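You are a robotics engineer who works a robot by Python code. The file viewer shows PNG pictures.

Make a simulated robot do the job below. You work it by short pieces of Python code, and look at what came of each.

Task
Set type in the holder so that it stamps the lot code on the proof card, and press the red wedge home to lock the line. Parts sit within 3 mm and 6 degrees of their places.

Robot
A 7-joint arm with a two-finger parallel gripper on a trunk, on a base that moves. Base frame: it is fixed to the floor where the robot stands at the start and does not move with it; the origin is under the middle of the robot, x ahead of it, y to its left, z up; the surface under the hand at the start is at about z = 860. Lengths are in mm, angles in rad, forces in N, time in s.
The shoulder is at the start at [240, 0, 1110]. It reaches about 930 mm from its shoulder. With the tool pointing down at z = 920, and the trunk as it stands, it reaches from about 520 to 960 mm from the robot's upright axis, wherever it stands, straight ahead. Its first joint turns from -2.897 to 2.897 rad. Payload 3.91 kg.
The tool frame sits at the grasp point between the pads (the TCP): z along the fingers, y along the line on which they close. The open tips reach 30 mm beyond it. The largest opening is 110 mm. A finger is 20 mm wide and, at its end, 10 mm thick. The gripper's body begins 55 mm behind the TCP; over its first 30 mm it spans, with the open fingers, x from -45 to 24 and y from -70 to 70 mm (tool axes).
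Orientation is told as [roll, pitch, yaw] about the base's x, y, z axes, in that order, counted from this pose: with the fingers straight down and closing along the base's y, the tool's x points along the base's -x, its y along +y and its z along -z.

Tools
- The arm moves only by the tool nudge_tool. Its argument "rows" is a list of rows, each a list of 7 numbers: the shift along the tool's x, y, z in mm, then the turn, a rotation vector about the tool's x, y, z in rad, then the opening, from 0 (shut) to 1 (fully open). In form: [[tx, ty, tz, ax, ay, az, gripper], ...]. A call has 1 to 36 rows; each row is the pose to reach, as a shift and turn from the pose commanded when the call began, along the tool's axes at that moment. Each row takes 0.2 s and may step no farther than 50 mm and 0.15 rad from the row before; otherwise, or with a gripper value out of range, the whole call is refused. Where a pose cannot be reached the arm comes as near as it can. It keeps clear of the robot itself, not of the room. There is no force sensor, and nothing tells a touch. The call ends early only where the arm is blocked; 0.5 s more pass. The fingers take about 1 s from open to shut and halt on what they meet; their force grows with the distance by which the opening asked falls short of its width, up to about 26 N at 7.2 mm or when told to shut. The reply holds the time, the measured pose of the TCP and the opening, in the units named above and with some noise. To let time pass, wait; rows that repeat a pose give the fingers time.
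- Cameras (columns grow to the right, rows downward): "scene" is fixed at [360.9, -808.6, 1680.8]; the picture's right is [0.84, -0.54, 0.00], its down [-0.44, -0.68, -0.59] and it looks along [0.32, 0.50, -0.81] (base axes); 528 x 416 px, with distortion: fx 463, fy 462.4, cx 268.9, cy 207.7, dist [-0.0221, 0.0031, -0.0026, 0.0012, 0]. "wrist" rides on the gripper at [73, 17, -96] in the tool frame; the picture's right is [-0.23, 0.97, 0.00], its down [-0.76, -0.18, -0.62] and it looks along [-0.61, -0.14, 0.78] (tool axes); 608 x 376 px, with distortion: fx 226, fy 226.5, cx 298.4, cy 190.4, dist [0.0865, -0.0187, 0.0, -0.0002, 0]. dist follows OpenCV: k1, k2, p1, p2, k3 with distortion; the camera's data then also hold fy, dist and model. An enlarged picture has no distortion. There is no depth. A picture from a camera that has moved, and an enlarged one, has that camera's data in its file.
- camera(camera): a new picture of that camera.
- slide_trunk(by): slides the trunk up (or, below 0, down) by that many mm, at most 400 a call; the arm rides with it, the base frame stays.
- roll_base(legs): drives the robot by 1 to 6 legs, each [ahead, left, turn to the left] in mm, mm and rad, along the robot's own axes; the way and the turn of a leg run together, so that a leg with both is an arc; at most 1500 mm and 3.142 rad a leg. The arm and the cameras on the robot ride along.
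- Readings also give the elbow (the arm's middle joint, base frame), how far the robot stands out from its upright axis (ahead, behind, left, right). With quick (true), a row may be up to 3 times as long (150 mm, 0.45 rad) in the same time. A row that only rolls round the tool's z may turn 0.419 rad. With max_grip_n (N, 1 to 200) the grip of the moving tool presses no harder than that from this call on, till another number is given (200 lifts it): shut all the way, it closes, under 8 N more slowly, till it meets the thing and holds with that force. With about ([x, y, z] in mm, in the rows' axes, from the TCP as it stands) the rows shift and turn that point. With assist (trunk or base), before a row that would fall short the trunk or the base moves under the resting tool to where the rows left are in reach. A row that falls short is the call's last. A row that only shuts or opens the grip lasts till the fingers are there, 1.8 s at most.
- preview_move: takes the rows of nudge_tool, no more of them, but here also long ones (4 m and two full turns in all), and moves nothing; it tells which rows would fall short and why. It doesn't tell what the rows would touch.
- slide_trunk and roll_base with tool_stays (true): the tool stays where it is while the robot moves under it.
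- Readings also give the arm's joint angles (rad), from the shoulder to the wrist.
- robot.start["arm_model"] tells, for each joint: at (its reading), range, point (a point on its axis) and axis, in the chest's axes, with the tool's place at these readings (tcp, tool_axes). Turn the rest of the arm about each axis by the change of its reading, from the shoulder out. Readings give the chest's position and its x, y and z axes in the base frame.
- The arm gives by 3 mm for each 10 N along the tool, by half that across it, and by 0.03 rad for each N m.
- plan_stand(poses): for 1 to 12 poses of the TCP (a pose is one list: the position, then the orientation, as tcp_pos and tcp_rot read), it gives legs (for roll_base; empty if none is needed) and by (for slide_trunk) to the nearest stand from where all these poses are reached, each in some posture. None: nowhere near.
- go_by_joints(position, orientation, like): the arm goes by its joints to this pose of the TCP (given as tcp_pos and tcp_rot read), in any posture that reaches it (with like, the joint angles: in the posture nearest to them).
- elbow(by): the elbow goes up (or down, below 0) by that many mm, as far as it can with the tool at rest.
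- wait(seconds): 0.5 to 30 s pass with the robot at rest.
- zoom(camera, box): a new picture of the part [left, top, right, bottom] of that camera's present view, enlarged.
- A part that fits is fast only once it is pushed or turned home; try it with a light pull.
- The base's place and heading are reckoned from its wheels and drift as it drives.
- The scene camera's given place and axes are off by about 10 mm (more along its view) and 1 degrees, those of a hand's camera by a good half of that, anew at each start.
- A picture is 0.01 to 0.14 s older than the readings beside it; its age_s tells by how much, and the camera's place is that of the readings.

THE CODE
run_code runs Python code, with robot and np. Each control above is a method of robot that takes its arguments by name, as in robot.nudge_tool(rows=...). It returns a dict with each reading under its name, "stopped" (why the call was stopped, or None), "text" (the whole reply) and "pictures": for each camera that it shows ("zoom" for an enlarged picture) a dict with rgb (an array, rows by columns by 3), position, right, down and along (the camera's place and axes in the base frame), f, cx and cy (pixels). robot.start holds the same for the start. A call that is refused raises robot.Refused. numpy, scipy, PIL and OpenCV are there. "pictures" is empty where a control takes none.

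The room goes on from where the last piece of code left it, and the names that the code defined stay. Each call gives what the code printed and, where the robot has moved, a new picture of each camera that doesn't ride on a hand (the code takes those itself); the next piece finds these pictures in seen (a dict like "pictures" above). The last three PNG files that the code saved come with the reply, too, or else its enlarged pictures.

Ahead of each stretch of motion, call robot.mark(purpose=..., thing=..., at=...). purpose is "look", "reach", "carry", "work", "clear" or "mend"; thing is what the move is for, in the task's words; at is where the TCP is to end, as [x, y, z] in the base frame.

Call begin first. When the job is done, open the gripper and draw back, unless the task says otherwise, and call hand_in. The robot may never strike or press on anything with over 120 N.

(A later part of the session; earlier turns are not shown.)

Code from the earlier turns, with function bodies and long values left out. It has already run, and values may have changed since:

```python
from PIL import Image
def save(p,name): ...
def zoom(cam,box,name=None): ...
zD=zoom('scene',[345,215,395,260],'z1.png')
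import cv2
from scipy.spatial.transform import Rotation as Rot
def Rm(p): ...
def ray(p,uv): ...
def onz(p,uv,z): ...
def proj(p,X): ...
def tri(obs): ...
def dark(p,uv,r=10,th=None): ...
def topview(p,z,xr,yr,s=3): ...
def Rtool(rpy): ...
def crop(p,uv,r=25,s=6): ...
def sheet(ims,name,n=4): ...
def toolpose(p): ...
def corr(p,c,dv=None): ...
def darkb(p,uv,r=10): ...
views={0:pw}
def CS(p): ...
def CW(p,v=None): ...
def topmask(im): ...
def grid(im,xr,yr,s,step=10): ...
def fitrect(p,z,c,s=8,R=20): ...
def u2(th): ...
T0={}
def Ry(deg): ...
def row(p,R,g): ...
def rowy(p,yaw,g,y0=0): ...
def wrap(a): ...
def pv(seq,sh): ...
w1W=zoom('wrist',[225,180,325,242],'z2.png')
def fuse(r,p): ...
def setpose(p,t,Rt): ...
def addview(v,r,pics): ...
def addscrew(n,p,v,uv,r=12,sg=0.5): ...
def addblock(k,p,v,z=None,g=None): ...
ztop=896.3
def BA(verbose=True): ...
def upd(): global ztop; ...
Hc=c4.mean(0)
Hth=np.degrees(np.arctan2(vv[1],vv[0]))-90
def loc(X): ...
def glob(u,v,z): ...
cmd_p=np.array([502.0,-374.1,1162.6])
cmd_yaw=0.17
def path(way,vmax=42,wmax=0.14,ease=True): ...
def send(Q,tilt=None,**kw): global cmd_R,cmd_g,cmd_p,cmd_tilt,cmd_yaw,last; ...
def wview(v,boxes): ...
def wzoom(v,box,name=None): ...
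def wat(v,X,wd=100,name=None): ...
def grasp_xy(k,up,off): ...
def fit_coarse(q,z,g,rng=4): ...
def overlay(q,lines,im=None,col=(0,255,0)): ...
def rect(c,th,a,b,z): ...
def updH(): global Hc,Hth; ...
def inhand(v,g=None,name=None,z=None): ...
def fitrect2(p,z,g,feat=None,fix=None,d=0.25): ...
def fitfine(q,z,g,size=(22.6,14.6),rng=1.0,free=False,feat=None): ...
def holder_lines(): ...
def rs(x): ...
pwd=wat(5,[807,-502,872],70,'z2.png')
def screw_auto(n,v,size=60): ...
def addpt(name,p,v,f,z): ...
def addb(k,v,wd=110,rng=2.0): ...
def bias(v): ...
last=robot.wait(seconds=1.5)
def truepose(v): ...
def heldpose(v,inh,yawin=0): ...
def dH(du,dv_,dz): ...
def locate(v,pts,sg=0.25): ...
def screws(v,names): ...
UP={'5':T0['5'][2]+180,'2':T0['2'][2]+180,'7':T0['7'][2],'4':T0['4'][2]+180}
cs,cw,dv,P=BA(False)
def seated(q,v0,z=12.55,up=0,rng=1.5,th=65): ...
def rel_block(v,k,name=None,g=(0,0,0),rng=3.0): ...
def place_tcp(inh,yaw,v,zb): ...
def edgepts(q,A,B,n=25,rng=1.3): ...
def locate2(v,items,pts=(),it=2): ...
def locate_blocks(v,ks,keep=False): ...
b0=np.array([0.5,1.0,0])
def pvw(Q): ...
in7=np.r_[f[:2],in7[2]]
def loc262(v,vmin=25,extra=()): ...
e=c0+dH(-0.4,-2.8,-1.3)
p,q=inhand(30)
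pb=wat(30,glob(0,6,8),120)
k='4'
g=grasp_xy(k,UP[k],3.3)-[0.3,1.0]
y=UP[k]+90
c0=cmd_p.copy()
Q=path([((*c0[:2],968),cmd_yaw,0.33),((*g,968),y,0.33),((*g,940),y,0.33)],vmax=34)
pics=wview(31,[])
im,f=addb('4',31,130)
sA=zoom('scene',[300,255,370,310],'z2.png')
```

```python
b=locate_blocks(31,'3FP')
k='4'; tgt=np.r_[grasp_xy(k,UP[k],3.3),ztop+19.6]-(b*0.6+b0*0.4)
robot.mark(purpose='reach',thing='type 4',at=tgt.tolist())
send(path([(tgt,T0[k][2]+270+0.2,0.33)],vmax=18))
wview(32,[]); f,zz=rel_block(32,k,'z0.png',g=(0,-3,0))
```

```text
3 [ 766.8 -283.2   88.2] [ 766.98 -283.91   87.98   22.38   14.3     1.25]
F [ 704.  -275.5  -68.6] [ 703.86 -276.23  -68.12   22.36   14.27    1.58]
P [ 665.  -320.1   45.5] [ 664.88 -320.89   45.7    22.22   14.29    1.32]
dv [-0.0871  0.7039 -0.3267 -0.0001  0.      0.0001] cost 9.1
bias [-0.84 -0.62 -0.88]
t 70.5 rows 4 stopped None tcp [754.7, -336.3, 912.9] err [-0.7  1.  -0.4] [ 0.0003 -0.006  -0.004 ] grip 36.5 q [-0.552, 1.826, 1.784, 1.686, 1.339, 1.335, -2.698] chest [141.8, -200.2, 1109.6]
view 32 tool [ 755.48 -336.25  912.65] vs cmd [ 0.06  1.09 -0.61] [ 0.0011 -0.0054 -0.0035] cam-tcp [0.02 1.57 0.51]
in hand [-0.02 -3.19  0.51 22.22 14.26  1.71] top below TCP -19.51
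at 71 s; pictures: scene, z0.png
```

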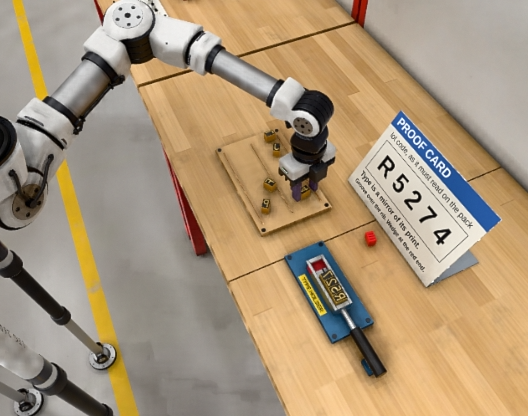

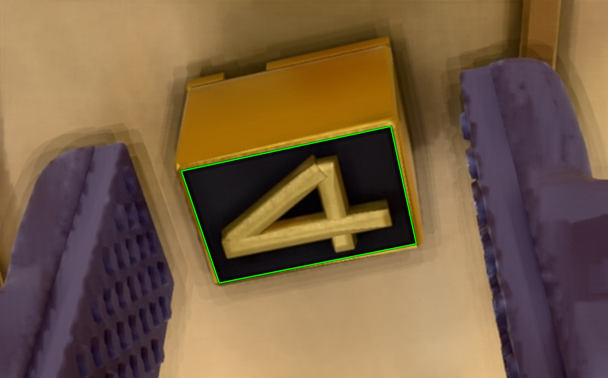

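```python
send([[*cmd_p,cmd_yaw,0.0]],max_grip_n=16)
wview(33,[]); f,zz=rel_block(33,'4',None,g=(0,-3.2,0),rng=1.5); in4=np.r_[f[:2],zz]
if not(22<last['gripper_width']<25 and f[-1]>1): raise SystemExit('grip not as expected')
y=Hth+90; hov=place_tcp(in4,y,23.8+3.5,6)-np.array([0.8,0.8,0.0])
robot.mark(purpose='carry',thing='type 4',at=(hov-[0,0,16]).tolist())
Q=path([((*cmd_p[:2],970),cmd_yaw-8,0),((*hov[:2],970),y+2,0),(hov,y,0)],vmax=30); pvw(Q)
send(Q)
pics=wview(34,[])
p,q=inhand(34); f=fitfine(q,in4[2],f,size=(22.4,14.4),rng=1.5,free=True); print(f.round(2)); in4=np.r_[f[:2],in4[2]]
def loc82(v,vmin=-30,vmax=10):
    p=wat(v,glob(0,(vmin+vmax)/2,0),200)
    it=[(p,glob(s*18.43,vmin,0),glob(s*18.43,vmax,0)) for s in(-1,1)]
    return p,it
pp,it=loc82(34); Image.fromarray(overlay(CW(pp,34),holder_lines())).save('z1.png'); save(pics[0],'z0.png')
sB=zoom('scene',[298,248,358,295],'z2.png')
```

```text
t 71.7 rows 1 stopped None tcp [754.8, -336.2, 913.0] err [-0.6  1.1 -0.3] [ 0.0003 -0.006  -0.004 ] grip 23.6 q [-0.552, 1.826, 1.784, 1.686, 1.339, 1.335, -2.698] chest [141.8, -200.1, 1109.6]
view 33 tool [ 755.54 -336.11  912.75] vs cmd [ 0.12  1.24 -0.51] [ 0.001  -0.0055 -0.0035] cam-tcp [0.11 1.49 0.5 ]
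in hand [ 0.   -2.98  0.15 22.27 14.27  1.56] top below TCP -19.62
t 77.6 rows 27 stopped None tcp [666.7, -513.3, 945.5] err [ 0.1 -0.5 -0.7] [ 0.004  -0.0006  0.0023] grip 23.5 q [-0.206, 1.695, 1.576, 1.688, 1.449, 1.555, 0.232] chest [141.9, -200.2, 1109.0]
view 34 tool [ 666.63 -512.55  946.01] vs cmd [-0.01  0.23 -0.18] [ 0.0036 -0.0001  0.0038] cam-tcp [-1.46  0.34 -1.02]
[-0.   -2.97  0.11 22.2  14.22  1.51]
at 78 s; pictures: scene, z1.png, z0.png, z2.png
```

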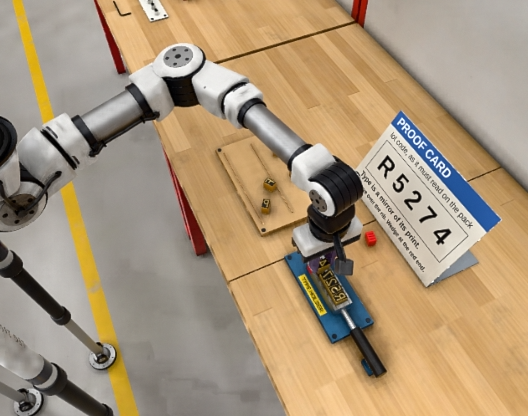

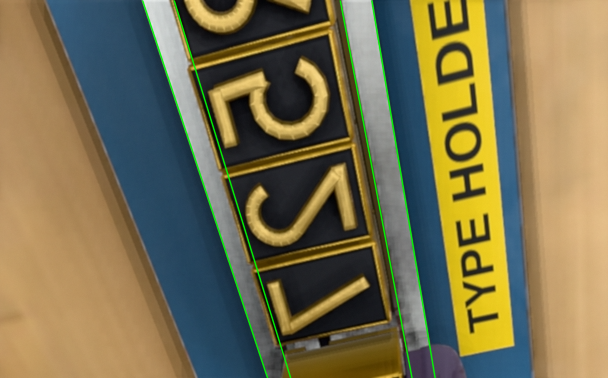

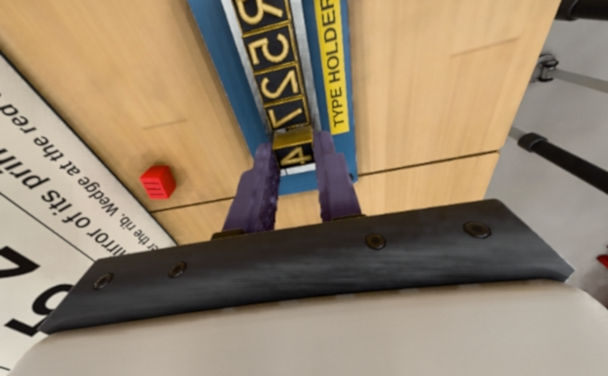

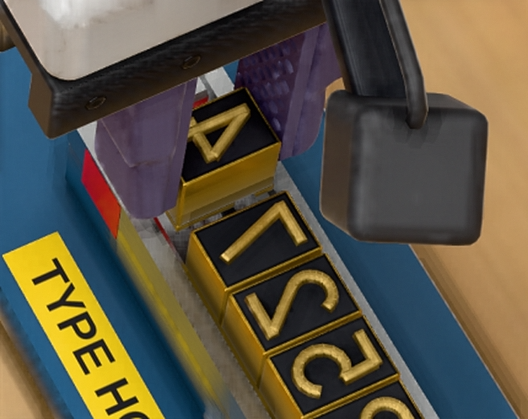

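```python
def typept(p,v,v0,u0):
    q=CW(p,v); f=seated(q,v0,th=45); print('type',v0,f); return (p,proj(q,glob(f[0],f[1],12.55))[0],glob(u0,v0,12.55))
pts=[typept(pp,34,-24.67,0.14),typept(pp,34,-8.63,0.16)]
locate2(34,it,pts); b4=heldpose(34,in4,f[2])
pw34=wat(34,np.mean([P['wg'+c] for c in 'ABCD'],0)-[0,0,8],70,'z0.png'); print(proj(CW(pw34,34),[P['wg'+c] for c in 'ABCD']).round(0))
```

```text
type -24.67 [  0.25 -24.94   0.05  22.16  14.24   1.31]
type -8.63 [ 0.28 -8.86 -0.04 22.14 14.22  1.21]
dv [ 0.1067  0.3271 -0.6424  0.0002 -0.0001 -0.0002] edges [(25, 0.03, 0.02), (25, -0.01, 0.02)]
top [-0.67 27.03 27.37] bottom [-0.67 27.12  5.17] yaw vs holder 0.32 axis [ 0.0003 -0.0038  1.    ]
[[379. 324.]
 [229. 322.]
 [137. 141.]
 [297. 143.]]
at 78 s; pictures: z0.png
```

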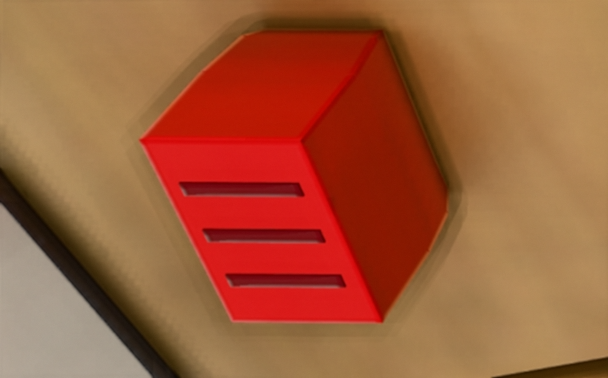

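```python
c0=cmd_p.copy(); y=cmd_yaw-0.2
robot.mark(purpose='carry',thing='type 4',at=(c0+dH(0.6,-0.8,-14)).tolist())
send([[*(c0+dH(*d)),y,0] for d in [(0.6,0,-2),(0.6,0,-5),(0.6,0,-8.5),(0.6,-0.3,-12),(0.6,-0.8,-14)]])
wview(35,[]); p,q=inhand(35); f=fitfine(q,in4[2],(*in4[:2],0),size=(22.4,14.4),rng=1.5,free=True); print(f.round(2))
pp,it=loc82(35,-25,10); pts=[typept(pp,35,-8.63,0.16)]; locate2(35,it,pts); b4=heldpose(35,np.r_[f[:2],in4[2]],f[2])
pb=wat(35,glob(0,18,8),130); print('7 by wrist',seated(CW(pb,35),7.8,th=45)); save(pb,'z0.png')
```

```text
t 78.9 rows 5 stopped None tcp [667.7, -512.1, 931.2] err [ 0.6  1.6 -1. ] [ 0.0041  0.0004 -0.0002] grip 23.5 q [-0.206, 1.679, 1.595, 1.688, 1.468, 1.538, 0.241] chest [141.8, -200.1, 1109.0]
view 35 tool [ 667.74 -512.16  931.4 ] vs cmd [ 0.62  1.5  -0.79] [ 0.003   0.0008 -0.0008] cam-tcp [ 0.1 -0.1 -0.4]
[-0.01 -2.97  0.16 22.23 14.23  1.56]
type -8.63 [ 0.24 -8.66 -0.09 22.02 14.14  1.31]
dv [-0.0085 -0.0244  0.2282 -0.     -0.0001 -0.0001] edges [(25, -0.0, 0.02), (25, 0.01, 0.02)]
top [ 0.27 27.2  13.63] bottom [ 0.24 27.26 -8.57] yaw vs holder -0.09 axis [ 0.0012 -0.0028  1.    ]
7 by wrist [ 0.09  7.75  0.21 22.16 14.25  1.49]
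at 79 s; pictures: scene, z0.png
```

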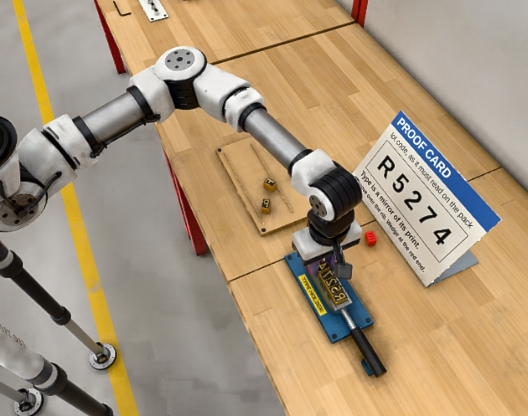

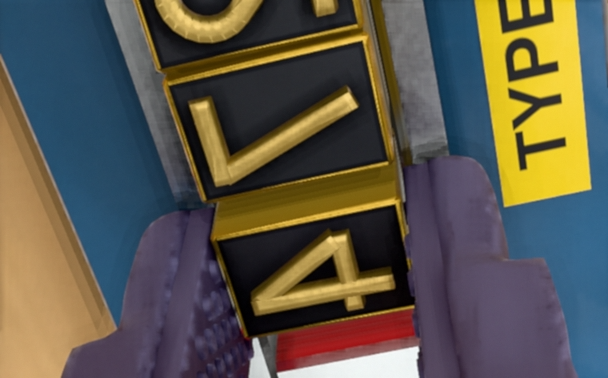

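```python
c0=cmd_p.copy(); e=c0+dH(-0.2,-4.9,-1.1)
robot.mark(purpose='carry',thing='type 4',at=e.tolist())
send([[*(c0+dH(-0.2,-2.0,-0.3)),cmd_yaw,0],[*(c0+dH(-0.2,-3.8,-0.6)),cmd_yaw,0],[*e,cmd_yaw,0]])
wview(36,[]); p,q=inhand(36); f=fitfine(q,in4[2],(*in4[:2],0),size=(22.4,14.4),rng=1.5,free=True); print(f.round(2))
pp,it=loc82(36,-25,5); pts=[typept(pp,36,-8.63,0.16)]; locate2(36,it,pts); b4=heldpose(36,np.r_[f[:2],in4[2]],f[2])
pb=wat(36,glob(0,18,8),130); print('7 by wrist',seated(CW(pb,36),7.5,th=45),'4',seated(CW(pb,36),23.4,th=45)); save(pb,'z0.png')
# wedge shape
qw=CW(pw34,34); Wp=np.array([P['wg'+c] for c in 'ABCD']); Wc=Wp.mean(0); e1=(Wp[0]+Wp[1]-Wp[2]-Wp[3])/2; e2=(Wp[1]+Wp[2]-Wp[0]-Wp[3])/2
Wth=np.degrees(np.arctan2(e1[1],e1[0])); print('wedge',Wc.round(2),Wth,np.linalg.norm(e1),np.linalg.norm(e2),np.degrees(np.arctan2(e2[1],e2[0])))
def onplane(q,uv,X0,n):
    o,d=ray(q,uv); return o+d*((X0-o)@n)/(d@n)
n1=np.r_[u2(Wth),0]; n2=np.r_[u2(Wth-90),0]; C_=onz(qw,(140,139),Wc[2]); D_=onz(qw,(301,139),Wc[2]); m=(C_+D_)/2; print('top width',np.linalg.norm(C_-D_))
for uv in [(140,139),(170,104),(200,72),(225,51),(245,33),(301,139),(330,104),(352,76),(368,52),(381,30)]:
    X=onplane(qw,uv,m,n1)-m; print(uv,round(X@n2,2),round(X[2],2))
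```

```text
t 79.7 rows 3 stopped None tcp [667.5, -517.2, 932.5] err [1.3 1.3 1.4] [ 0.0062  0.0011 -0.0002] grip 23.5 q [-0.192, 1.677, 1.597, 1.677, 1.468, 1.539, 0.236] chest [141.7, -199.9, 1109.1]
view 36 tool [ 667.81 -516.91  932.36] vs cmd [1.56 1.57 1.28] [ 0.0055  0.0006 -0.0002] cam-tcp [-0.66 -0.53  0.28]
[-0.01 -2.97  0.17 22.23 14.23  1.58]
type -8.63 [ 1.17 -8.85 -0.01 22.29 14.31  1.28]
dv [-0.6727  0.5719 -0.9885  0.0002  0.     -0.0001] edges [(25, 0.03, 0.02), (25, -0.03, 0.02)]
top [ 0.25 23.06 13.37] bottom [ 0.22 23.18 -8.83] yaw vs holder -0.05 axis [ 0.0014 -0.0055  1.    ]
7 by wrist [ 0.12  7.25 -0.09 22.2  14.28  1.52] 4 [ 0.37 23.52 -0.11 22.38 14.35  1.37]
wedge [ 805.74 -502.27  880.25] 68.87380093566985 23.714419772228513 15.865044788925077 -21.32685096396772
top width 15.947704451678883
(140, 139) 7.87 0.12
(170, 104) 8.05 -5.96
(200, 72) 7.96 -11.78
(225, 51) 7.34 -15.76
(245, 33) 6.95 -19.26
(301, 139) -7.88 -0.12
(330, 104) -7.98 -6.22
(352, 76) -7.94 -11.31
(368, 52) -7.6 -15.82
(381, 30) -7.11 -20.1
at 80 s; pictures: scene, z0.png
```

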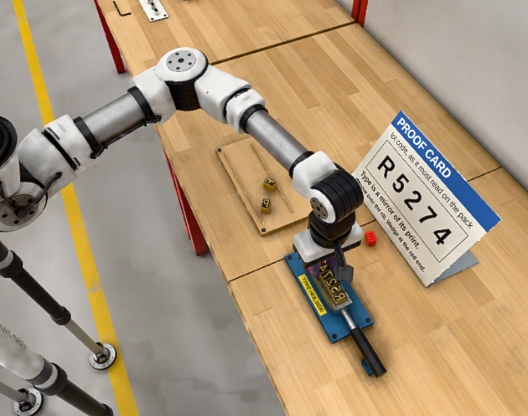

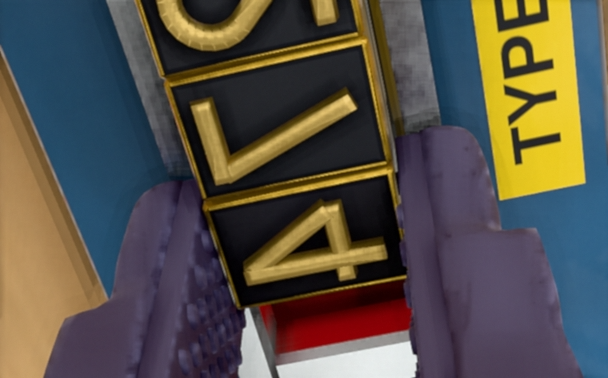

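```python
for v in (31,32,33,34,35,36): views.pop(v,None)
robot.mark(purpose='clear',thing='type 4',at=(cmd_p+[0,0,30]).tolist())
send([[*cmd_p,cmd_yaw,0.33]])
yW=Wth-90; g=Wc[:2]+3.0*u2(yW)-[0.4,0.8]
robot.mark(purpose='reach',thing='red wedge',at=[*g,Wc[2]+21.5])
c0=cmd_p.copy()
Q=path([((*c0[:2],955),cmd_yaw,0.33),((c0[0]+20,c0[1],968),cmd_yaw-18,0.33),((*g,962),yW+2,0.33),((*g,930),yW,0.33)],vmax=30); pvw(Q); send(Q)
pics=wview(37,[]); save(pics[0],'z0.png')
pw37=wat(37,Wc-[0,0,5],130)
redtop=lambda im:(im[...,0]-1.2*im[...,1])/60
Image.fromarray(overlay(CW(pw37,37),[rect(Wc,Wth,23.8,15.9,Wc[2])])).save('z1.png')
sA=zoom('scene',[300,255,370,310],'z2.png'); print([seated(CS(sA),v0) for v0 in(-40.4,-24.4,-8.4,7.4,23.4)])
```

```text
t 80.5 rows 1 stopped None tcp [667.7, -518.5, 931.4] err [ 1.5 -0.   0.3] [ 0.0018 -0.0013 -0.0002] grip 36.6 q [-0.192, 1.677, 1.597, 1.677, 1.47, 1.534, 0.236] chest [141.8, -200.0, 1109.0]
t 84.0 rows 16 stopped None tcp [808.6, -503.8, 929.8] err [ 0.5  0.4 -0.2] [ 0.0015 -0.0017  0.0037] grip 36.6 q [-0.072, 1.621, 1.574, 1.14, 1.525, 1.59, 2.442] chest [141.8, -200.1, 1109.1]
view 37 tool [ 808.91 -503.51  929.57] vs cmd [ 0.77  0.64 -0.43] [ 0.0016 -0.0001  0.0041] cam-tcp [-0.37  0.76  0.46]
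[array([ -0.47, -40.66,   0.21,  22.43,  14.38,   1.04]), array([  0.14, -24.68,   0.15,  22.42,  14.38,   1.04]), array([ 0.16, -8.71,  0.14, 22.43, 14.37,  1.01]), array([ 0.03,  7.25,  0.15, 22.43, 14.36,  0.98]), array([ 0.11, 23.28,  0.33, 22.46, 14.42,  1.  ])]
at 84 s; pictures: scene, z0.png, z1.png, z2.png
```

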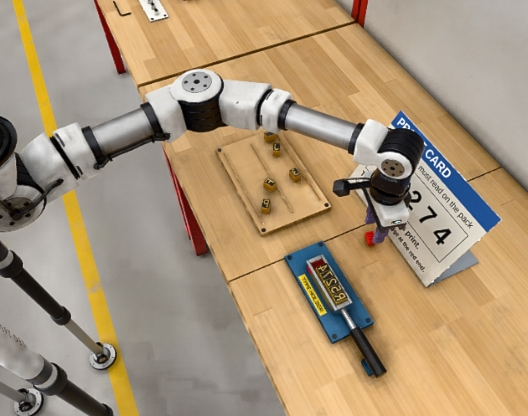

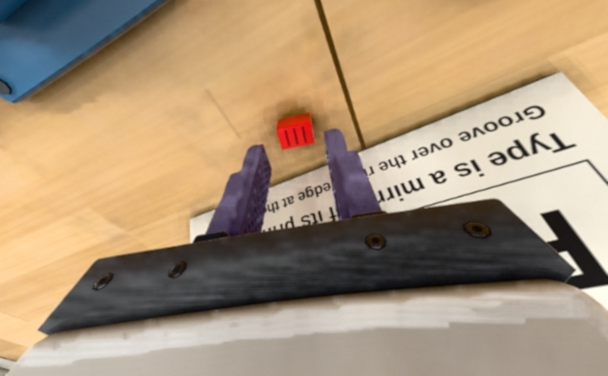

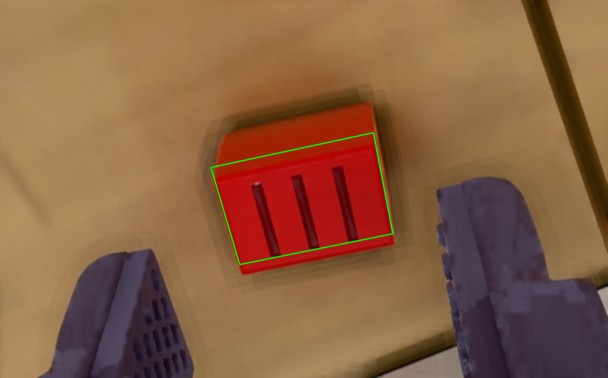

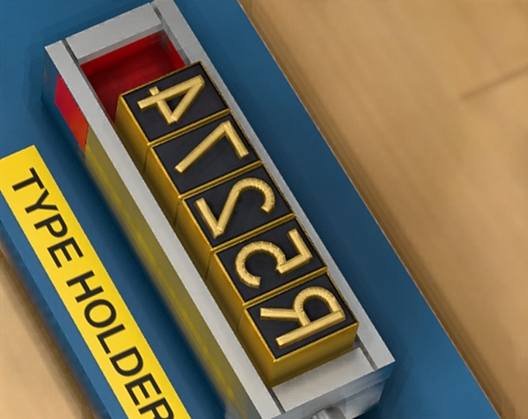

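```python
pz=wat(37,Wc-[0,0,4],70); qz=CW(pz,37)
im=np.asarray(pz['rgb']).astype(float); e=np.clip((im[...,0]-im[...,1]*1.5-100)*3+100,0,255).astype(np.uint8)
sheet([np.asarray(pz['rgb']),np.dstack([e]*3)],'z0.png',2)
print(proj(qz,Wp).round(0))
```

```text
[[432.  81.]
 [467. 268.]
 [185. 325.]
 [133. 146.]]
at 84 s; pictures: z0.png
```

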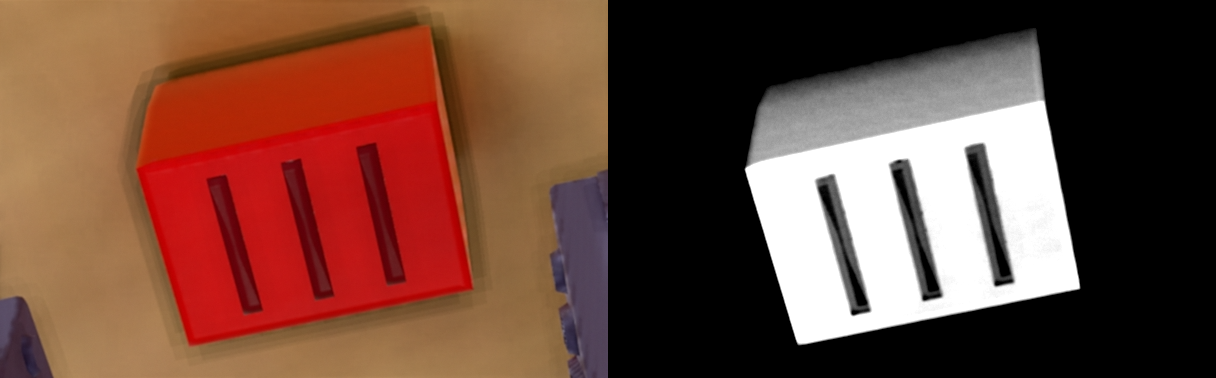

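```python
uvW=[(435.5,100),(472,289),(190,345),(137.5,168)]
for z in (879,880.2,881.5):
    c=np.array([onz(qz,uv,z) for uv in uvW]); e1=(c[0]+c[1]-c[2]-c[3])/2; e2=(c[1]+c[2]-c[0]-c[3])/2
    print(z,c.mean(0).round(2),round(np.linalg.norm(e1),2),round(np.linalg.norm(e2),2),round(np.degrees(np.arctan2(e1[1],e1[0])),2))
zW=880.4; c=np.array([onz(qz,uv,zW) for uv in uvW]); Wc2=c.mean(0); e1=(c[0]+c[1]-c[2]-c[3]); th=np.degrees(np.arctan2(e1[1],e1[0]))
b=bias(37); tgt=np.r_[Wc2[:2]+3.0*u2(th-90),zW+30-9.0]-b*np.array([1,1,0.5])
robot.mark(purpose='reach',thing='red wedge',at=tgt.tolist())
Q=path([(tgt,th-90-0.1,0.33)],vmax=18); pvw(Q); send(Q)
wview(38,[]); p38,q38=inhand(38); zz=zW-truepose(38)[0][2]
wfeat=lambda im:np.tanh((im[...,0]-1.5*im[...,1]-140)/25)
fw=fitfine(q38,zz,(0,-3,0),size=(23.9,15.9),rng=2.5,free=True,feat=wfeat); print(fw.round(2),zz)
Image.fromarray(overlay(q38,[rect(fw,fw[2],fw[3],fw[4],zz)])).save('z0.png')
```

```text
879 [ 807.87 -503.31  879.  ] 24.03 16.22 69.26
880.2 [ 807.41 -502.98  880.2 ] 23.84 16.09 69.26
881.5 [ 806.91 -502.64  881.5 ] 23.63 15.95 69.26
t 85.3 rows 4 stopped None tcp [811.8, -504.1, 900.8] err [ 2.4  0.5 -0.8] [ 0.0015 -0.0016 -0.0013] grip 36.6 q [-0.063, 1.583, 1.6, 1.119, 1.548, 1.552, 2.454] chest [141.7, -200.1, 1109.0]
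view 38 tool [ 812.05 -503.98  900.37] vs cmd [ 2.67  0.66 -1.25] [ 0.0022 -0.0005  0.0004] cam-tcp [-0.38  0.4   0.86]
[ 1.09 -5.71 -0.18 23.78 16.16  1.31] -19.969524716740466
at 85 s; pictures: scene, z0.png
```

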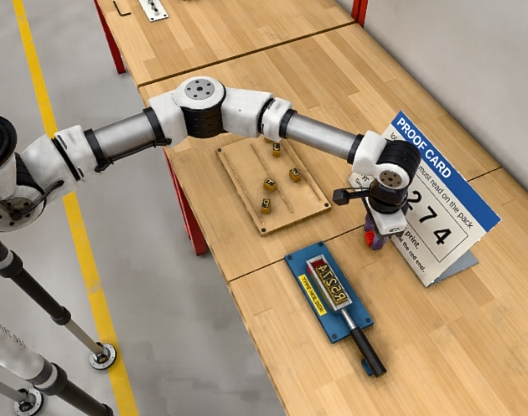

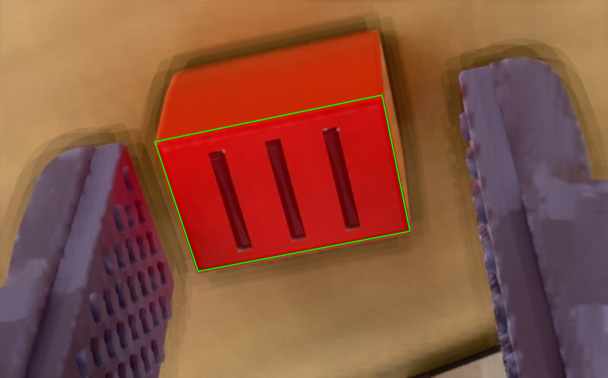

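```python
M=Rot.from_euler('z',cmd_yaw-90,degrees=True).as_matrix(); e=cmd_p+M@np.array([0.9,-2.6,0.9])
robot.mark(purpose='reach',thing='red wedge',at=e.tolist())
send([[*e,cmd_yaw,0.33],[*e,cmd_yaw,0.0]],max_grip_n=16)
wview(39,[]); p39,q39=inhand(39); zz=zW-truepose(39)[0][2]
fw=fitfine(q39,zz,(0,-3,0),size=(23.8,16.1),rng=2.5,free=True,feat=wfeat); print(fw.round(2),zz)
Image.fromarray(overlay(q39,[rect(fw,fw[2],fw[3],fw[4],zz)])).save('z0.png')
```

```text
t 86.6 rows 2 stopped None tcp [809.0, -504.9, 900.8] err [ 2.4 -0.3 -1.7] [ 0.0015 -0.0016  0.0007] grip 23.3 q [-0.068, 1.585, 1.6, 1.134, 1.548, 1.552, 2.443] chest [141.8, -200.2, 1109.0]
view 39 tool [ 809.28 -504.05  901.17] vs cmd [ 2.65  0.5  -1.35] [ 0.0018 -0.001   0.0008] cam-tcp [ 0.09  1.79 -0.73]
[ 0.06 -3.34 -0.07 23.69 16.06  0.35] -20.76799366859825
at 87 s; pictures: scene, z0.png
```

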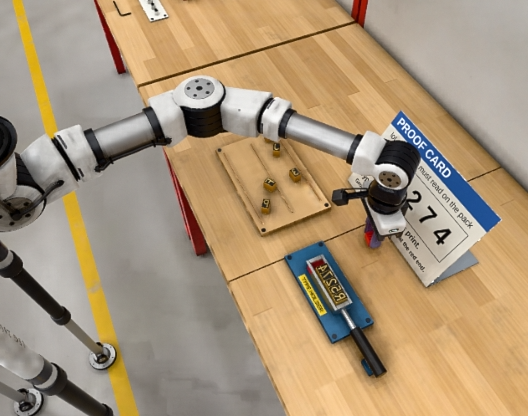

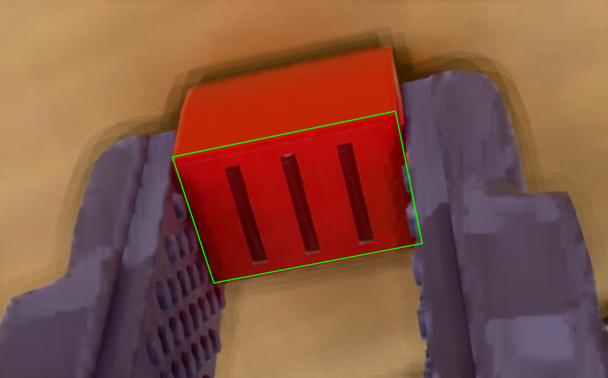

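```python
inW=np.r_[fw[:2],zz]; HB=20.5
y=Hth+90; hov=place_tcp(inW,y,40.3,16)-np.array([0.8,0.8,0.0])
robot.mark(purpose='carry',thing='red wedge',at=(hov-[0,0,22]).tolist())
Q=path([((*cmd_p[:2],955),cmd_yaw+4,0),((cmd_p[0]-45,cmd_p[1]+2,976),cmd_yaw+35,0),((*hov[:2],976),y-2,0),(hov,y,0)],vmax=28); pvw(Q)
send(Q)
pics=wview(40,[])
p40,q40=inhand(40); f=fitfine(q40,inW[2],fw,size=(23.8,16.1),rng=1.5,free=True,feat=wfeat); print(f.round(2))
pp,it=loc82(40,-15,15); pts=[typept(pp,40,-8.71,0.16),typept(pp,40,7.25,0.03)]; locate2(40,it,pts); bw=heldpose(40,np.r_[f[:2],inW[2]],f[2])
pb=wat(40,glob(0,34,14),150); Image.fromarray(overlay(CW(pb,40),holder_lines())).save('z1.png'); Image.fromarray(overlay(q40,[rect(f,f[2],f[3],f[4],inW[2])])).save('z0.png')
sB=zoom('scene',[296,243,346,282],'z2.png')
```

```text
t 90.5 rows 17 stopped None tcp [667.2, -498.7, 955.9] err [-1.2  0.8  0.3] [-0.0007 -0.005  -0.0047] grip 23.2 q [-0.246, 1.709, 1.562, 1.719, 1.438, 1.56, 0.246] chest [141.1, -198.9, 1110.3]
view 40 tool [ 667.63 -498.78  955.91] vs cmd [-0.8   0.76  0.28] [ 0.0002 -0.0052 -0.0044] cam-tcp [ 0.04 -0.87 -0.02]
[ 0.04 -3.34 -0.06 23.68 16.28  0.3 ]
type -8.71 [ 0.39 -8.86  0.12 22.03 14.15  1.25]
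type 7.25 [ 0.25  7.06  0.08 22.04 14.13  1.14]
dv [-0.0914  0.1939 -0.1385  0.0001 -0.0001 -0.0001] edges [(25, 0.02, 0.02), (25, -0.01, 0.02)]
top [-1.63 40.24 36.64] bottom [-1.53 40.26 16.14] yaw vs holder -0.31 axis [-0.0051 -0.001   1.    ]
at 90 s; pictures: scene, z1.png, z0.png, z2.png
```

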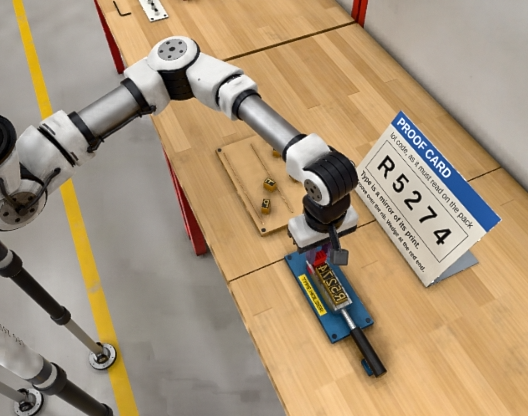

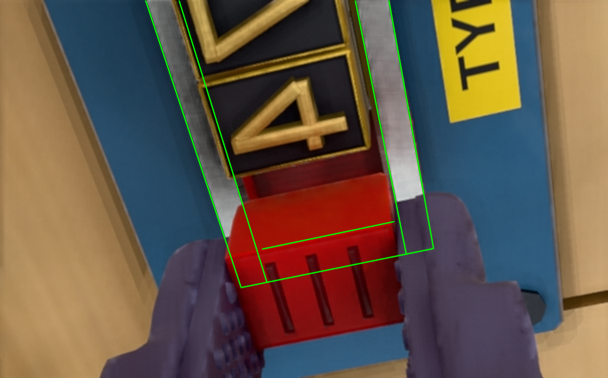

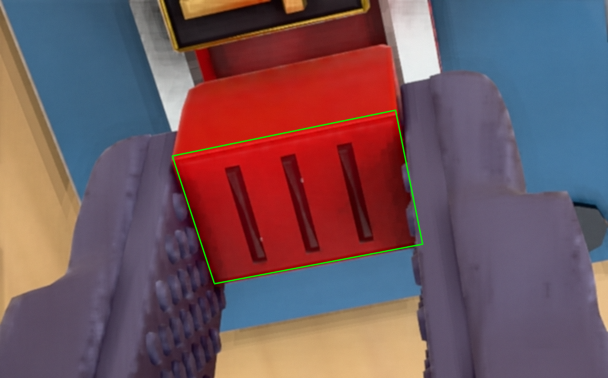

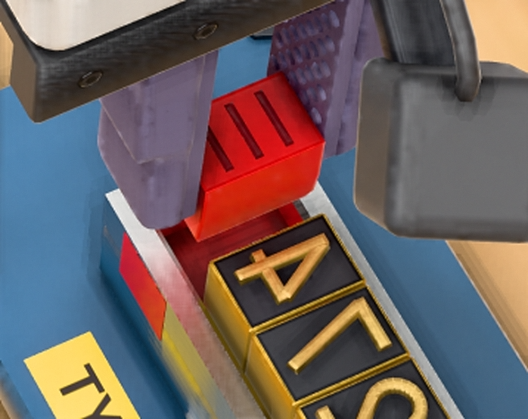

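```python
c0=cmd_p.copy(); y=cmd_yaw+0.15
robot.mark(purpose='carry',thing='red wedge',at=(c0+dH(1.2,0,-13.5)).tolist())
send([[*(c0+dH(*d)),y,0] for d in [(0.9,0.1,-2),(1.2,0.1,-5.5),(1.2,0,-10),(1.2,0,-13.5)]])
def wcheck(v,names=('z0.png','z1.png')):
    wview(v,[]); p,q=inhand(v); f=fitfine(q,inW[2],fw,size=(23.8,16.1),rng=1.5,free=True,feat=wfeat); print('in hand',f.round(2))
    pp,it=loc82(v,-12,15); pts=[typept(pp,v,7.25,0.03)]; locate2(v,it,pts); bw=heldpose(v,np.r_[f[:2],inW[2]],f[2])
    Image.fromarray(overlay(q,[rect(fw,fw[2],fw[3],fw[4],inW[2])])).save(names[0])
    return zoom('scene',[296,243,346,282],names[1])
sB=wcheck(41)
```

```text
t 91.5 rows 4 stopped None tcp [671.2, -499.8, 943.3] err [ 1.6 -0.1  1.2] [ 0.0013 -0.0052  0.0017] grip 23.2 q [-0.243, 1.693, 1.583, 1.712, 1.457, 1.543, 0.243] chest [141.1, -198.9, 1110.3]
view 41 tool [ 670.89 -499.35  943.66] vs cmd [1.27 0.35 1.52] [ 0.0008 -0.0045  0.0019] cam-tcp [-0.81  0.73 -0.73]
in hand [-0.11 -3.33 -0.01 23.5  16.26  0.54]
type 7.25 [ 0.33  6.93  0.11 22.12 14.21  1.15]
dv [-0.093   0.4328 -0.5182  0.0002 -0.     -0.0001] edges [(25, 0.03, 0.02), (25, -0.03, 0.02)]
top [ 1.51 40.38 24.  ] bottom [ 1.6  40.41  3.5 ] yaw vs holder 0.25 axis [-0.0043 -0.0016  1.    ]
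at 92 s; pictures: scene, z0.png, z1.png
```

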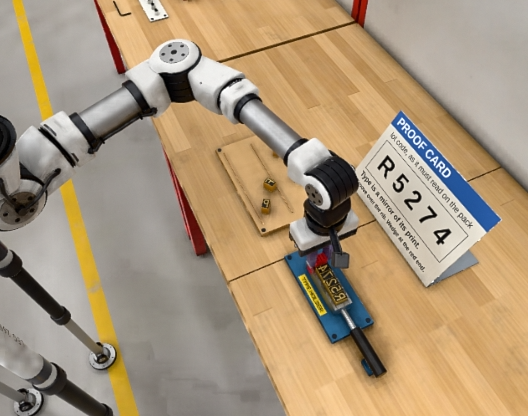

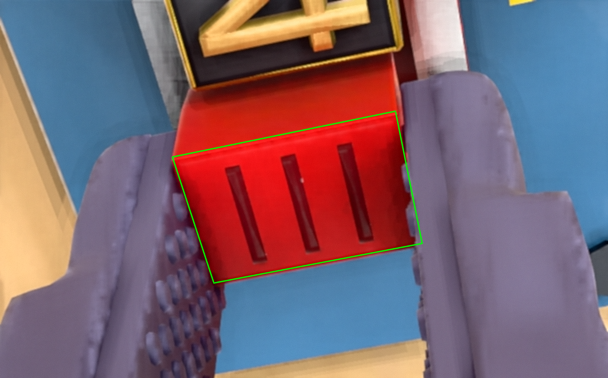

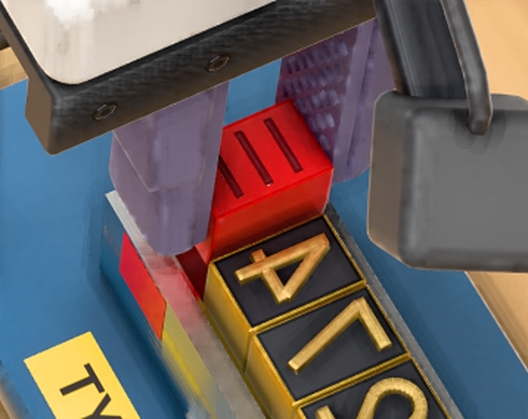

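```python
c0=cmd_p.copy()
robot.mark(purpose='carry',thing='red wedge',at=(c0+dH(-1.2,-0.3,-5)).tolist())
send([[*(c0+dH(*d)),cmd_yaw,0] for d in [(-1.2,-0.3,-1),(-1.2,-0.3,-3),(-1.2,-0.3,-5)]])
sB=wcheck(42)
```

```text
t 92.5 rows 3 stopped None tcp [668.3, -498.8, 938.2] err [-0.1  1.   1.1] [ 0.0013 -0.0052  0.0017] grip 23.2 q [-0.244, 1.684, 1.592, 1.719, 1.466, 1.534, 0.237] chest [141.1, -199.0, 1110.3]
view 42 tool [ 668.94 -498.93  937.97] vs cmd [0.55 0.91 0.83] [ 0.0006 -0.0052  0.0016] cam-tcp [ 0.08 -1.29  0.47]
in hand [-0.11 -3.31 -0.06 23.53 16.24  0.75]
type 7.25 [ 0.26  7.14  0.11 22.27 14.29  1.22]
dv [ 0.0258  0.3326 -0.9645  0.0002 -0.     -0.0001] edges [(25, 0.02, 0.02), (25, -0.02, 0.02)]
top [-0.35 40.46 17.86] bottom [-0.24 40.49 -2.64] yaw vs holder 0.18 axis [-0.0051 -0.0015  1.    ]
at 92 s; pictures: scene, z0.png, z1.png
```

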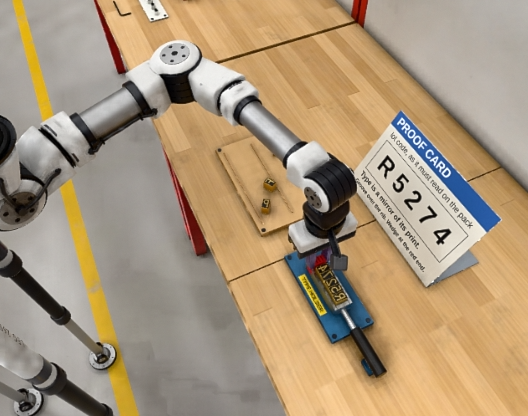

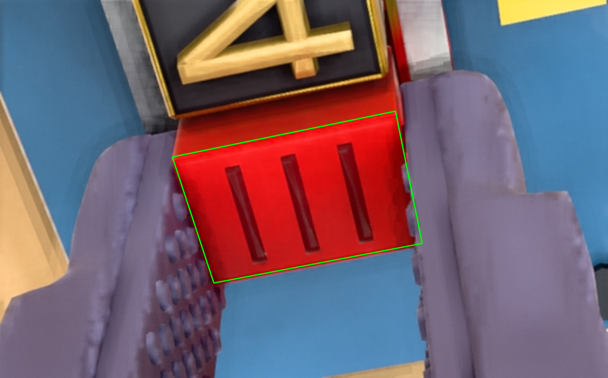

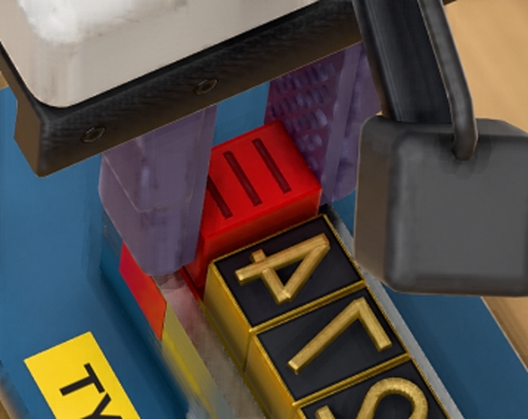

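```python
c0=cmd_p.copy()
robot.mark(purpose='work',thing='red wedge',at=(c0+dH(0.1,-0.3,-7.5)).tolist())
send([[*(c0+dH(*d)),cmd_yaw,0] for d in [(0.1,-0.2,-2),(0.1,-0.3,-4),(0.1,-0.3,-6),(0.1,-0.3,-7.5)]],max_grip_n=26)
sB=wcheck(43)
```

```text
t 93.4 rows 4 stopped None tcp [669.9, -500.3, 932.5] err [ 1.5 -0.2  2.9] [ 0.0013 -0.0052  0.0017] grip 23.3 q [-0.241, 1.677, 1.6, 1.717, 1.475, 1.527, 0.236] chest [140.7, -198.7, 1110.5]
view 43 tool [ 669.59 -499.37  932.19] vs cmd [1.14 0.78 2.55] [ 0.0007 -0.0058  0.0016] cam-tcp [-1.76  0.87  0.61]
in hand [-0.13 -3.19 -0.02 23.25 15.87  0.83]
type 7.25 [ 0.81  7.45  0.06 22.19 14.24  1.24]
dv [-0.6352  0.0244 -0.4776  0.0001  0.     -0.0001] edges [(25, 0.02, 0.02), (25, -0.02, 0.02)]
top [-0.26 39.85 12.57] bottom [-0.15 39.88 -7.93] yaw vs holder 0.22 axis [-0.0055 -0.0016  1.    ]
at 93 s; pictures: scene, z0.png, z1.png
```

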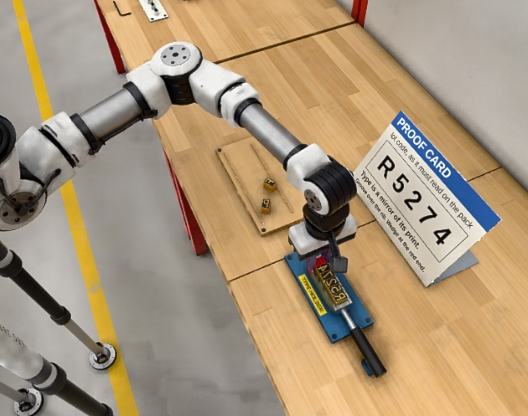

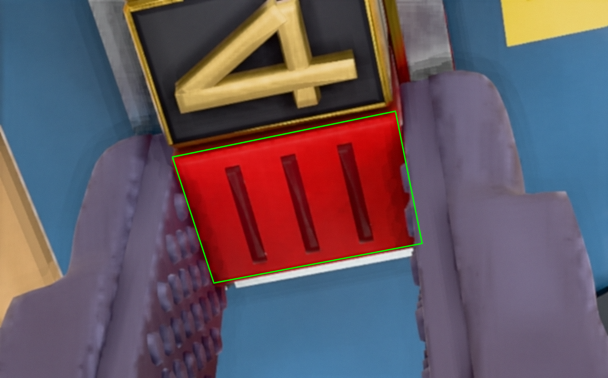

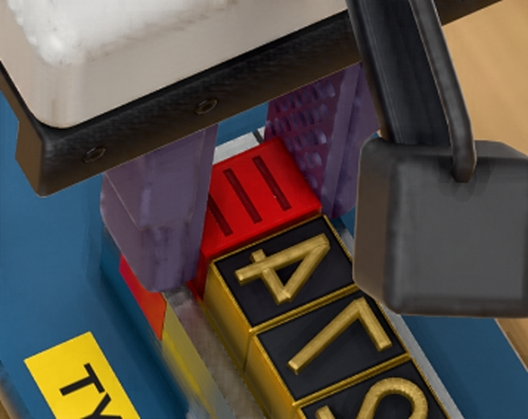

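```python
c0=cmd_p.copy()
robot.mark(purpose='work',thing='red wedge',at=(c0+dH(0,0,-5)).tolist())
send([[*(c0+dH(*d)),cmd_yaw,0] for d in [(0,0,-1.7),(0,0,-3.4),(0,0,-5)]])
sB=wcheck(44)
```

```text
t 94.2 rows 3 stopped None tcp [669.3, -498.4, 932.3] err [0.9 1.7 7.7] [-0.0027 -0.0047  0.0007] grip 23.3 q [-0.243, 1.676, 1.6, 1.719, 1.477, 1.525, 0.237] chest [140.9, -198.4, 1111.8]
view 44 tool [ 668.49 -498.52  931.79] vs cmd [0.04 1.62 7.15] [-0.0019 -0.0052  0.0014] cam-tcp [0.46 1.58 1.02]
in hand [-0.09 -3.12 -0.24 23.21 15.85  0.75]
type 7.25 [-0.31  7.49  0.05 22.27 14.29  1.25]
dv [ 0.5405 -0.0617 -0.9375  0.0001 -0.0001  0.0001] edges [(25, 0.03, 0.02), (25, -0.03, 0.02)]
top [-0.25 40.62 11.71] bottom [-0.13 40.6  -8.78] yaw vs holder -0.0 axis [-0.0055  0.001   1.    ]
at 94 s; pictures: scene, z0.png, z1.png
```

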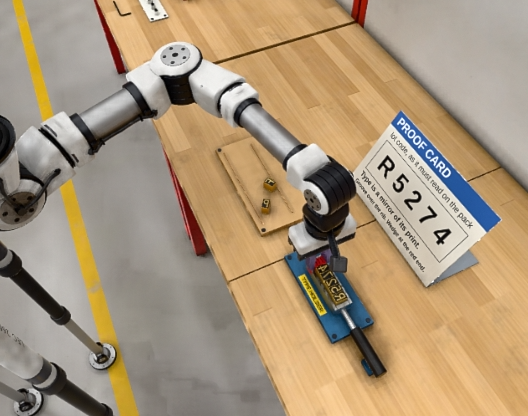

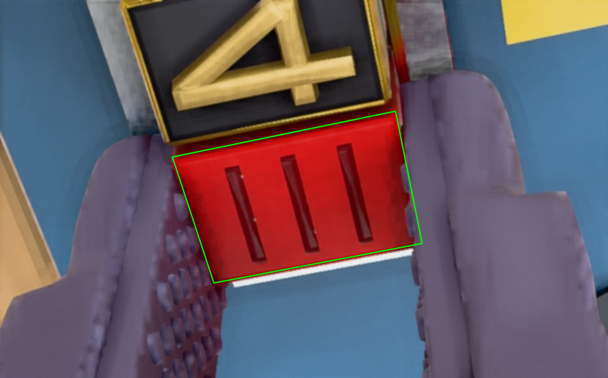

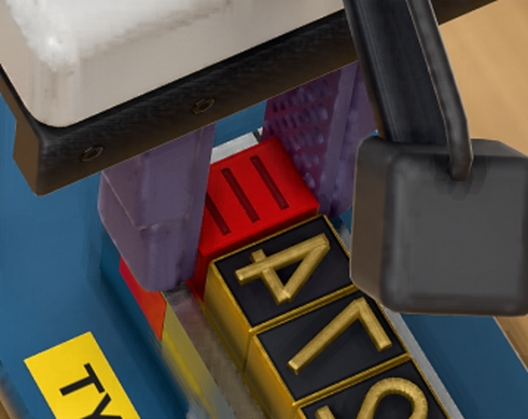

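```python
qq={'s':CS(zD),'1':CW(w1W,1),'5':CW(pwd,5),'34':qw,'37':qz}
top={'s':(259,248),'1':(258,229),'5':(327,173),'34':(301,139),'37':(137.5,168)}
bot={'s':(248,294),'1':(264,194),'5':(369,55),'34':(381,30),'37':(158,85)}
Xt,_=tri([(qq[k],top[k]) for k in top]); print('top',Xt.round(2),np.round(_,2))
# per view, remove its offset at the top corner, then triangulate the foot corner
ob=[]
for k in qq:
    o,d=ray(qq[k],top[k]); off=Xt-(o+d*((Xt-o)@d)); q=dict(qq[k]); q['position']=q['position']+off; ob.append((q,bot[k]))
Xb,e=tri(ob); print('foot',Xb.round(2),np.round(e,2),'rel',round((Xb-Xt)@n1,2),round((Xb-Xt)@n2,2),round((Xb-Xt)[2],2))
Xb,e=tri(ob[2:]); print('foot',Xb.round(2),np.round(e,2),'rel',round((Xb-Xt)@n1,2),round((Xb-Xt)@n2,2),round((Xb-Xt)[2],2))
sheet([crop(p,bot[k],25,6) for k,p in zip(qq,(zD,w1W,pwd,pw34,pz))],'z0.png',3)
sZ=zoom('scene',[304,252,334,276],'z1.png')
pz44=wat(44,glob(0,36,12),80,'z2.png')
```

```text
top [ 794.65 -510.56  879.92] [0.26 0.09 0.52 0.68 1.33]
foot [ 795.8  -510.87  859.3 ] [0.08 0.18 0.2  0.22 0.3 ] rel 0.13 1.18 -20.61
foot [ 795.72 -510.99  859.45] [0.19 0.29 0.16] rel -0.02 1.15 -20.46
at 94 s; pictures: z0.png, z1.png, z2.png
```

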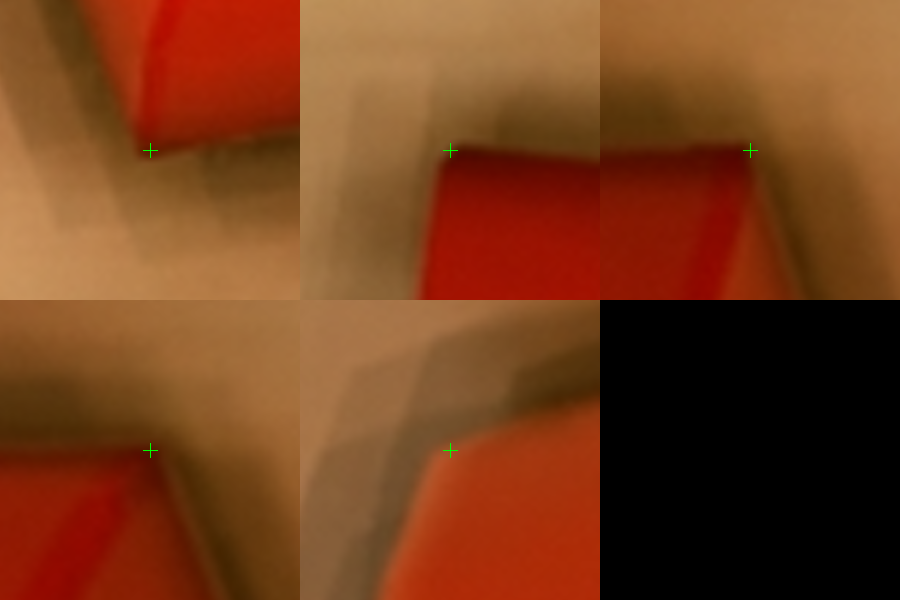

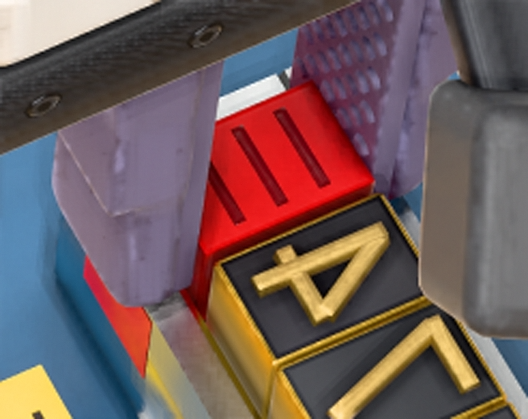

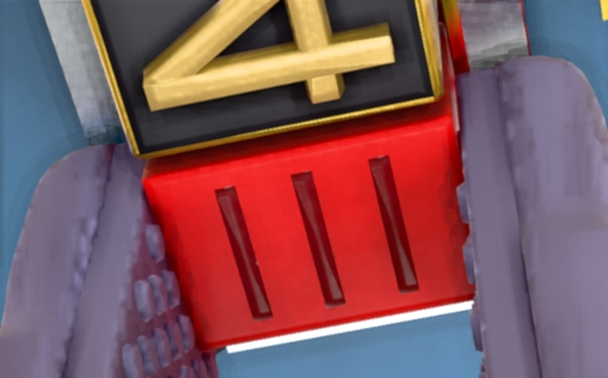

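```python
sZ44=sZ
c0=cmd_p.copy()
robot.mark(purpose='work',thing='red wedge',at=(c0+dH(0,0,-5)).tolist())
send([[*(c0+dH(*d)),cmd_yaw,0] for d in [(0,-0.1,-1.7),(0,-0.2,-3.4),(0,-0.3,-5)]])
sB=wcheck(45)
sZ45=zoom('scene',[304,252,334,276],'z1.png')
pz45=wat(45,glob(0,36,12),80,'z2.png')
```

```text
t 95.0 rows 3 stopped None tcp [669.1, -498.4, 932.2] err [ 0.7  2.  12.6] [-0.0006 -0.012   0.0007] grip 23.3 q [-0.243, 1.676, 1.602, 1.723, 1.482, 1.522, 0.234] chest [140.4, -198.0, 1111.9]
view 45 tool [ 669.26 -498.32  931.48] vs cmd [ 0.85  2.12 11.84] [-0.0011 -0.0126  0.0019] cam-tcp [-0.19 -0.28  1.45]
in hand [-0.09 -3.08 -0.48 23.25 15.92  0.93]
type 7.25 [ 0.57  7.8   0.05 22.23 14.29  1.24]
dv [-0.4003 -0.2853 -0.6717  0.0001  0.     -0.    ] edges [(25, 0.01, 0.02), (25, -0.02, 0.02)]
top [-0.27 40.65 11.67] bottom [-0.01 40.67 -8.83] yaw vs holder -0.22 axis [-0.0126 -0.0008  0.9999]
at 95 s; pictures: scene, z0.png, z1.png, z2.png
```

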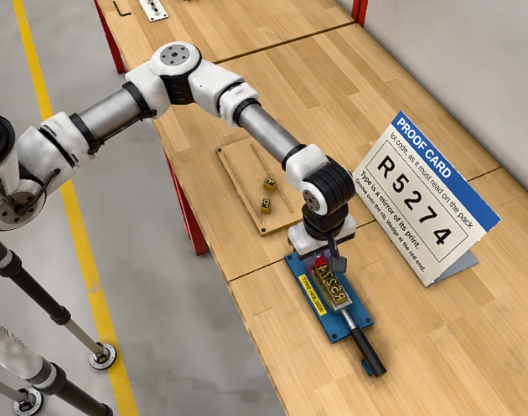

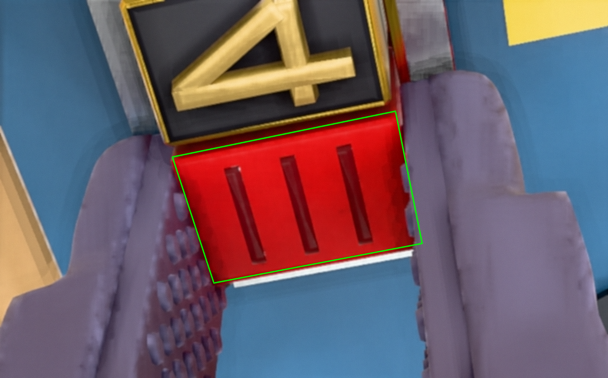

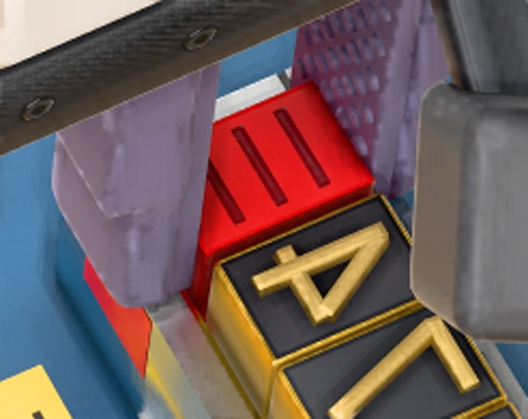

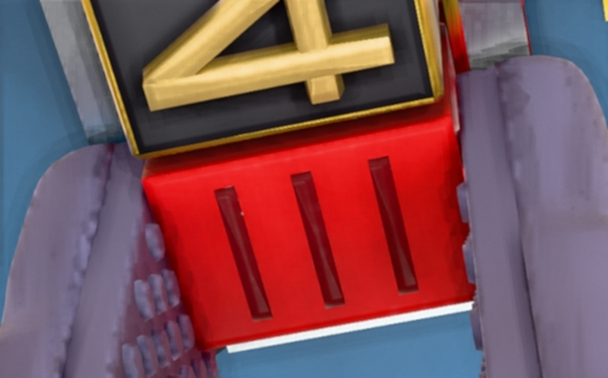

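```python
def hview(q,z,ur,vr,s=20):
    U,V=np.meshgrid(np.arange(ur[1],ur[0],-1/s),np.arange(vr[1],vr[0],-1/s),indexing='ij')
    X=Hc+np.c_[U.ravel()[:,None]*u2(Hth)+V.ravel()[:,None]*u2(Hth+90),np.full(U.size,z)]
    uv=proj(q,X).astype(np.float32); return cv2.remap(np.asarray(q['rgb']).astype(np.uint8),uv[:,0].reshape(U.shape),uv[:,1].reshape(U.shape),cv2.INTER_CUBIC)
qs,qq_=CS(sZ45),CW(pz45,45)
for n,a,b in [('4 far corner',(385,194),(137,159)),('4 near corner',(216,264),(440,100)),('wedge far/type',(373,186),(143,178)),('wedge far/end',(311,82),(201,350)),
              ('line1 type end',(325,185),(225,188)),('line1 red end',(280,111),(262,318)),('line2 type end',(283,203),(303,174)),('line2 red end',(238,129),(336,304))]:
    X,e=tri([(qs,a),(qq_,b)]); print(n,loc(X).round(2),np.round(e,2))
a=hview(qs,12.0,(-15,15),(20,52)); b=hview(qq_,12.0,(-15,15),(20,52)); Image.fromarray(np.hstack([a,b])).save('z0.png')
```

```text
4 far corner [10.24 28.14 17.76] [0.17 0.17]
4 near corner [-11.49  30.89  12.19] [0.11 0.11]
wedge far/type [11.82 32.73 11.27] [0.3 0.3]
wedge far/end [11.27 47.91 13.14] [0.09 0.09]
line1 type end [ 5.7  34.31 13.03] [0.02 0.02]
line1 red end [ 5.66 45.83 13.37] [0.08 0.08]
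line2 type end [-0.46 34.02 13.74] [0.01 0.01]
line2 red end [-0.37 45.76 13.45] [0.04 0.04]
at 95 s; pictures: z0.png
```

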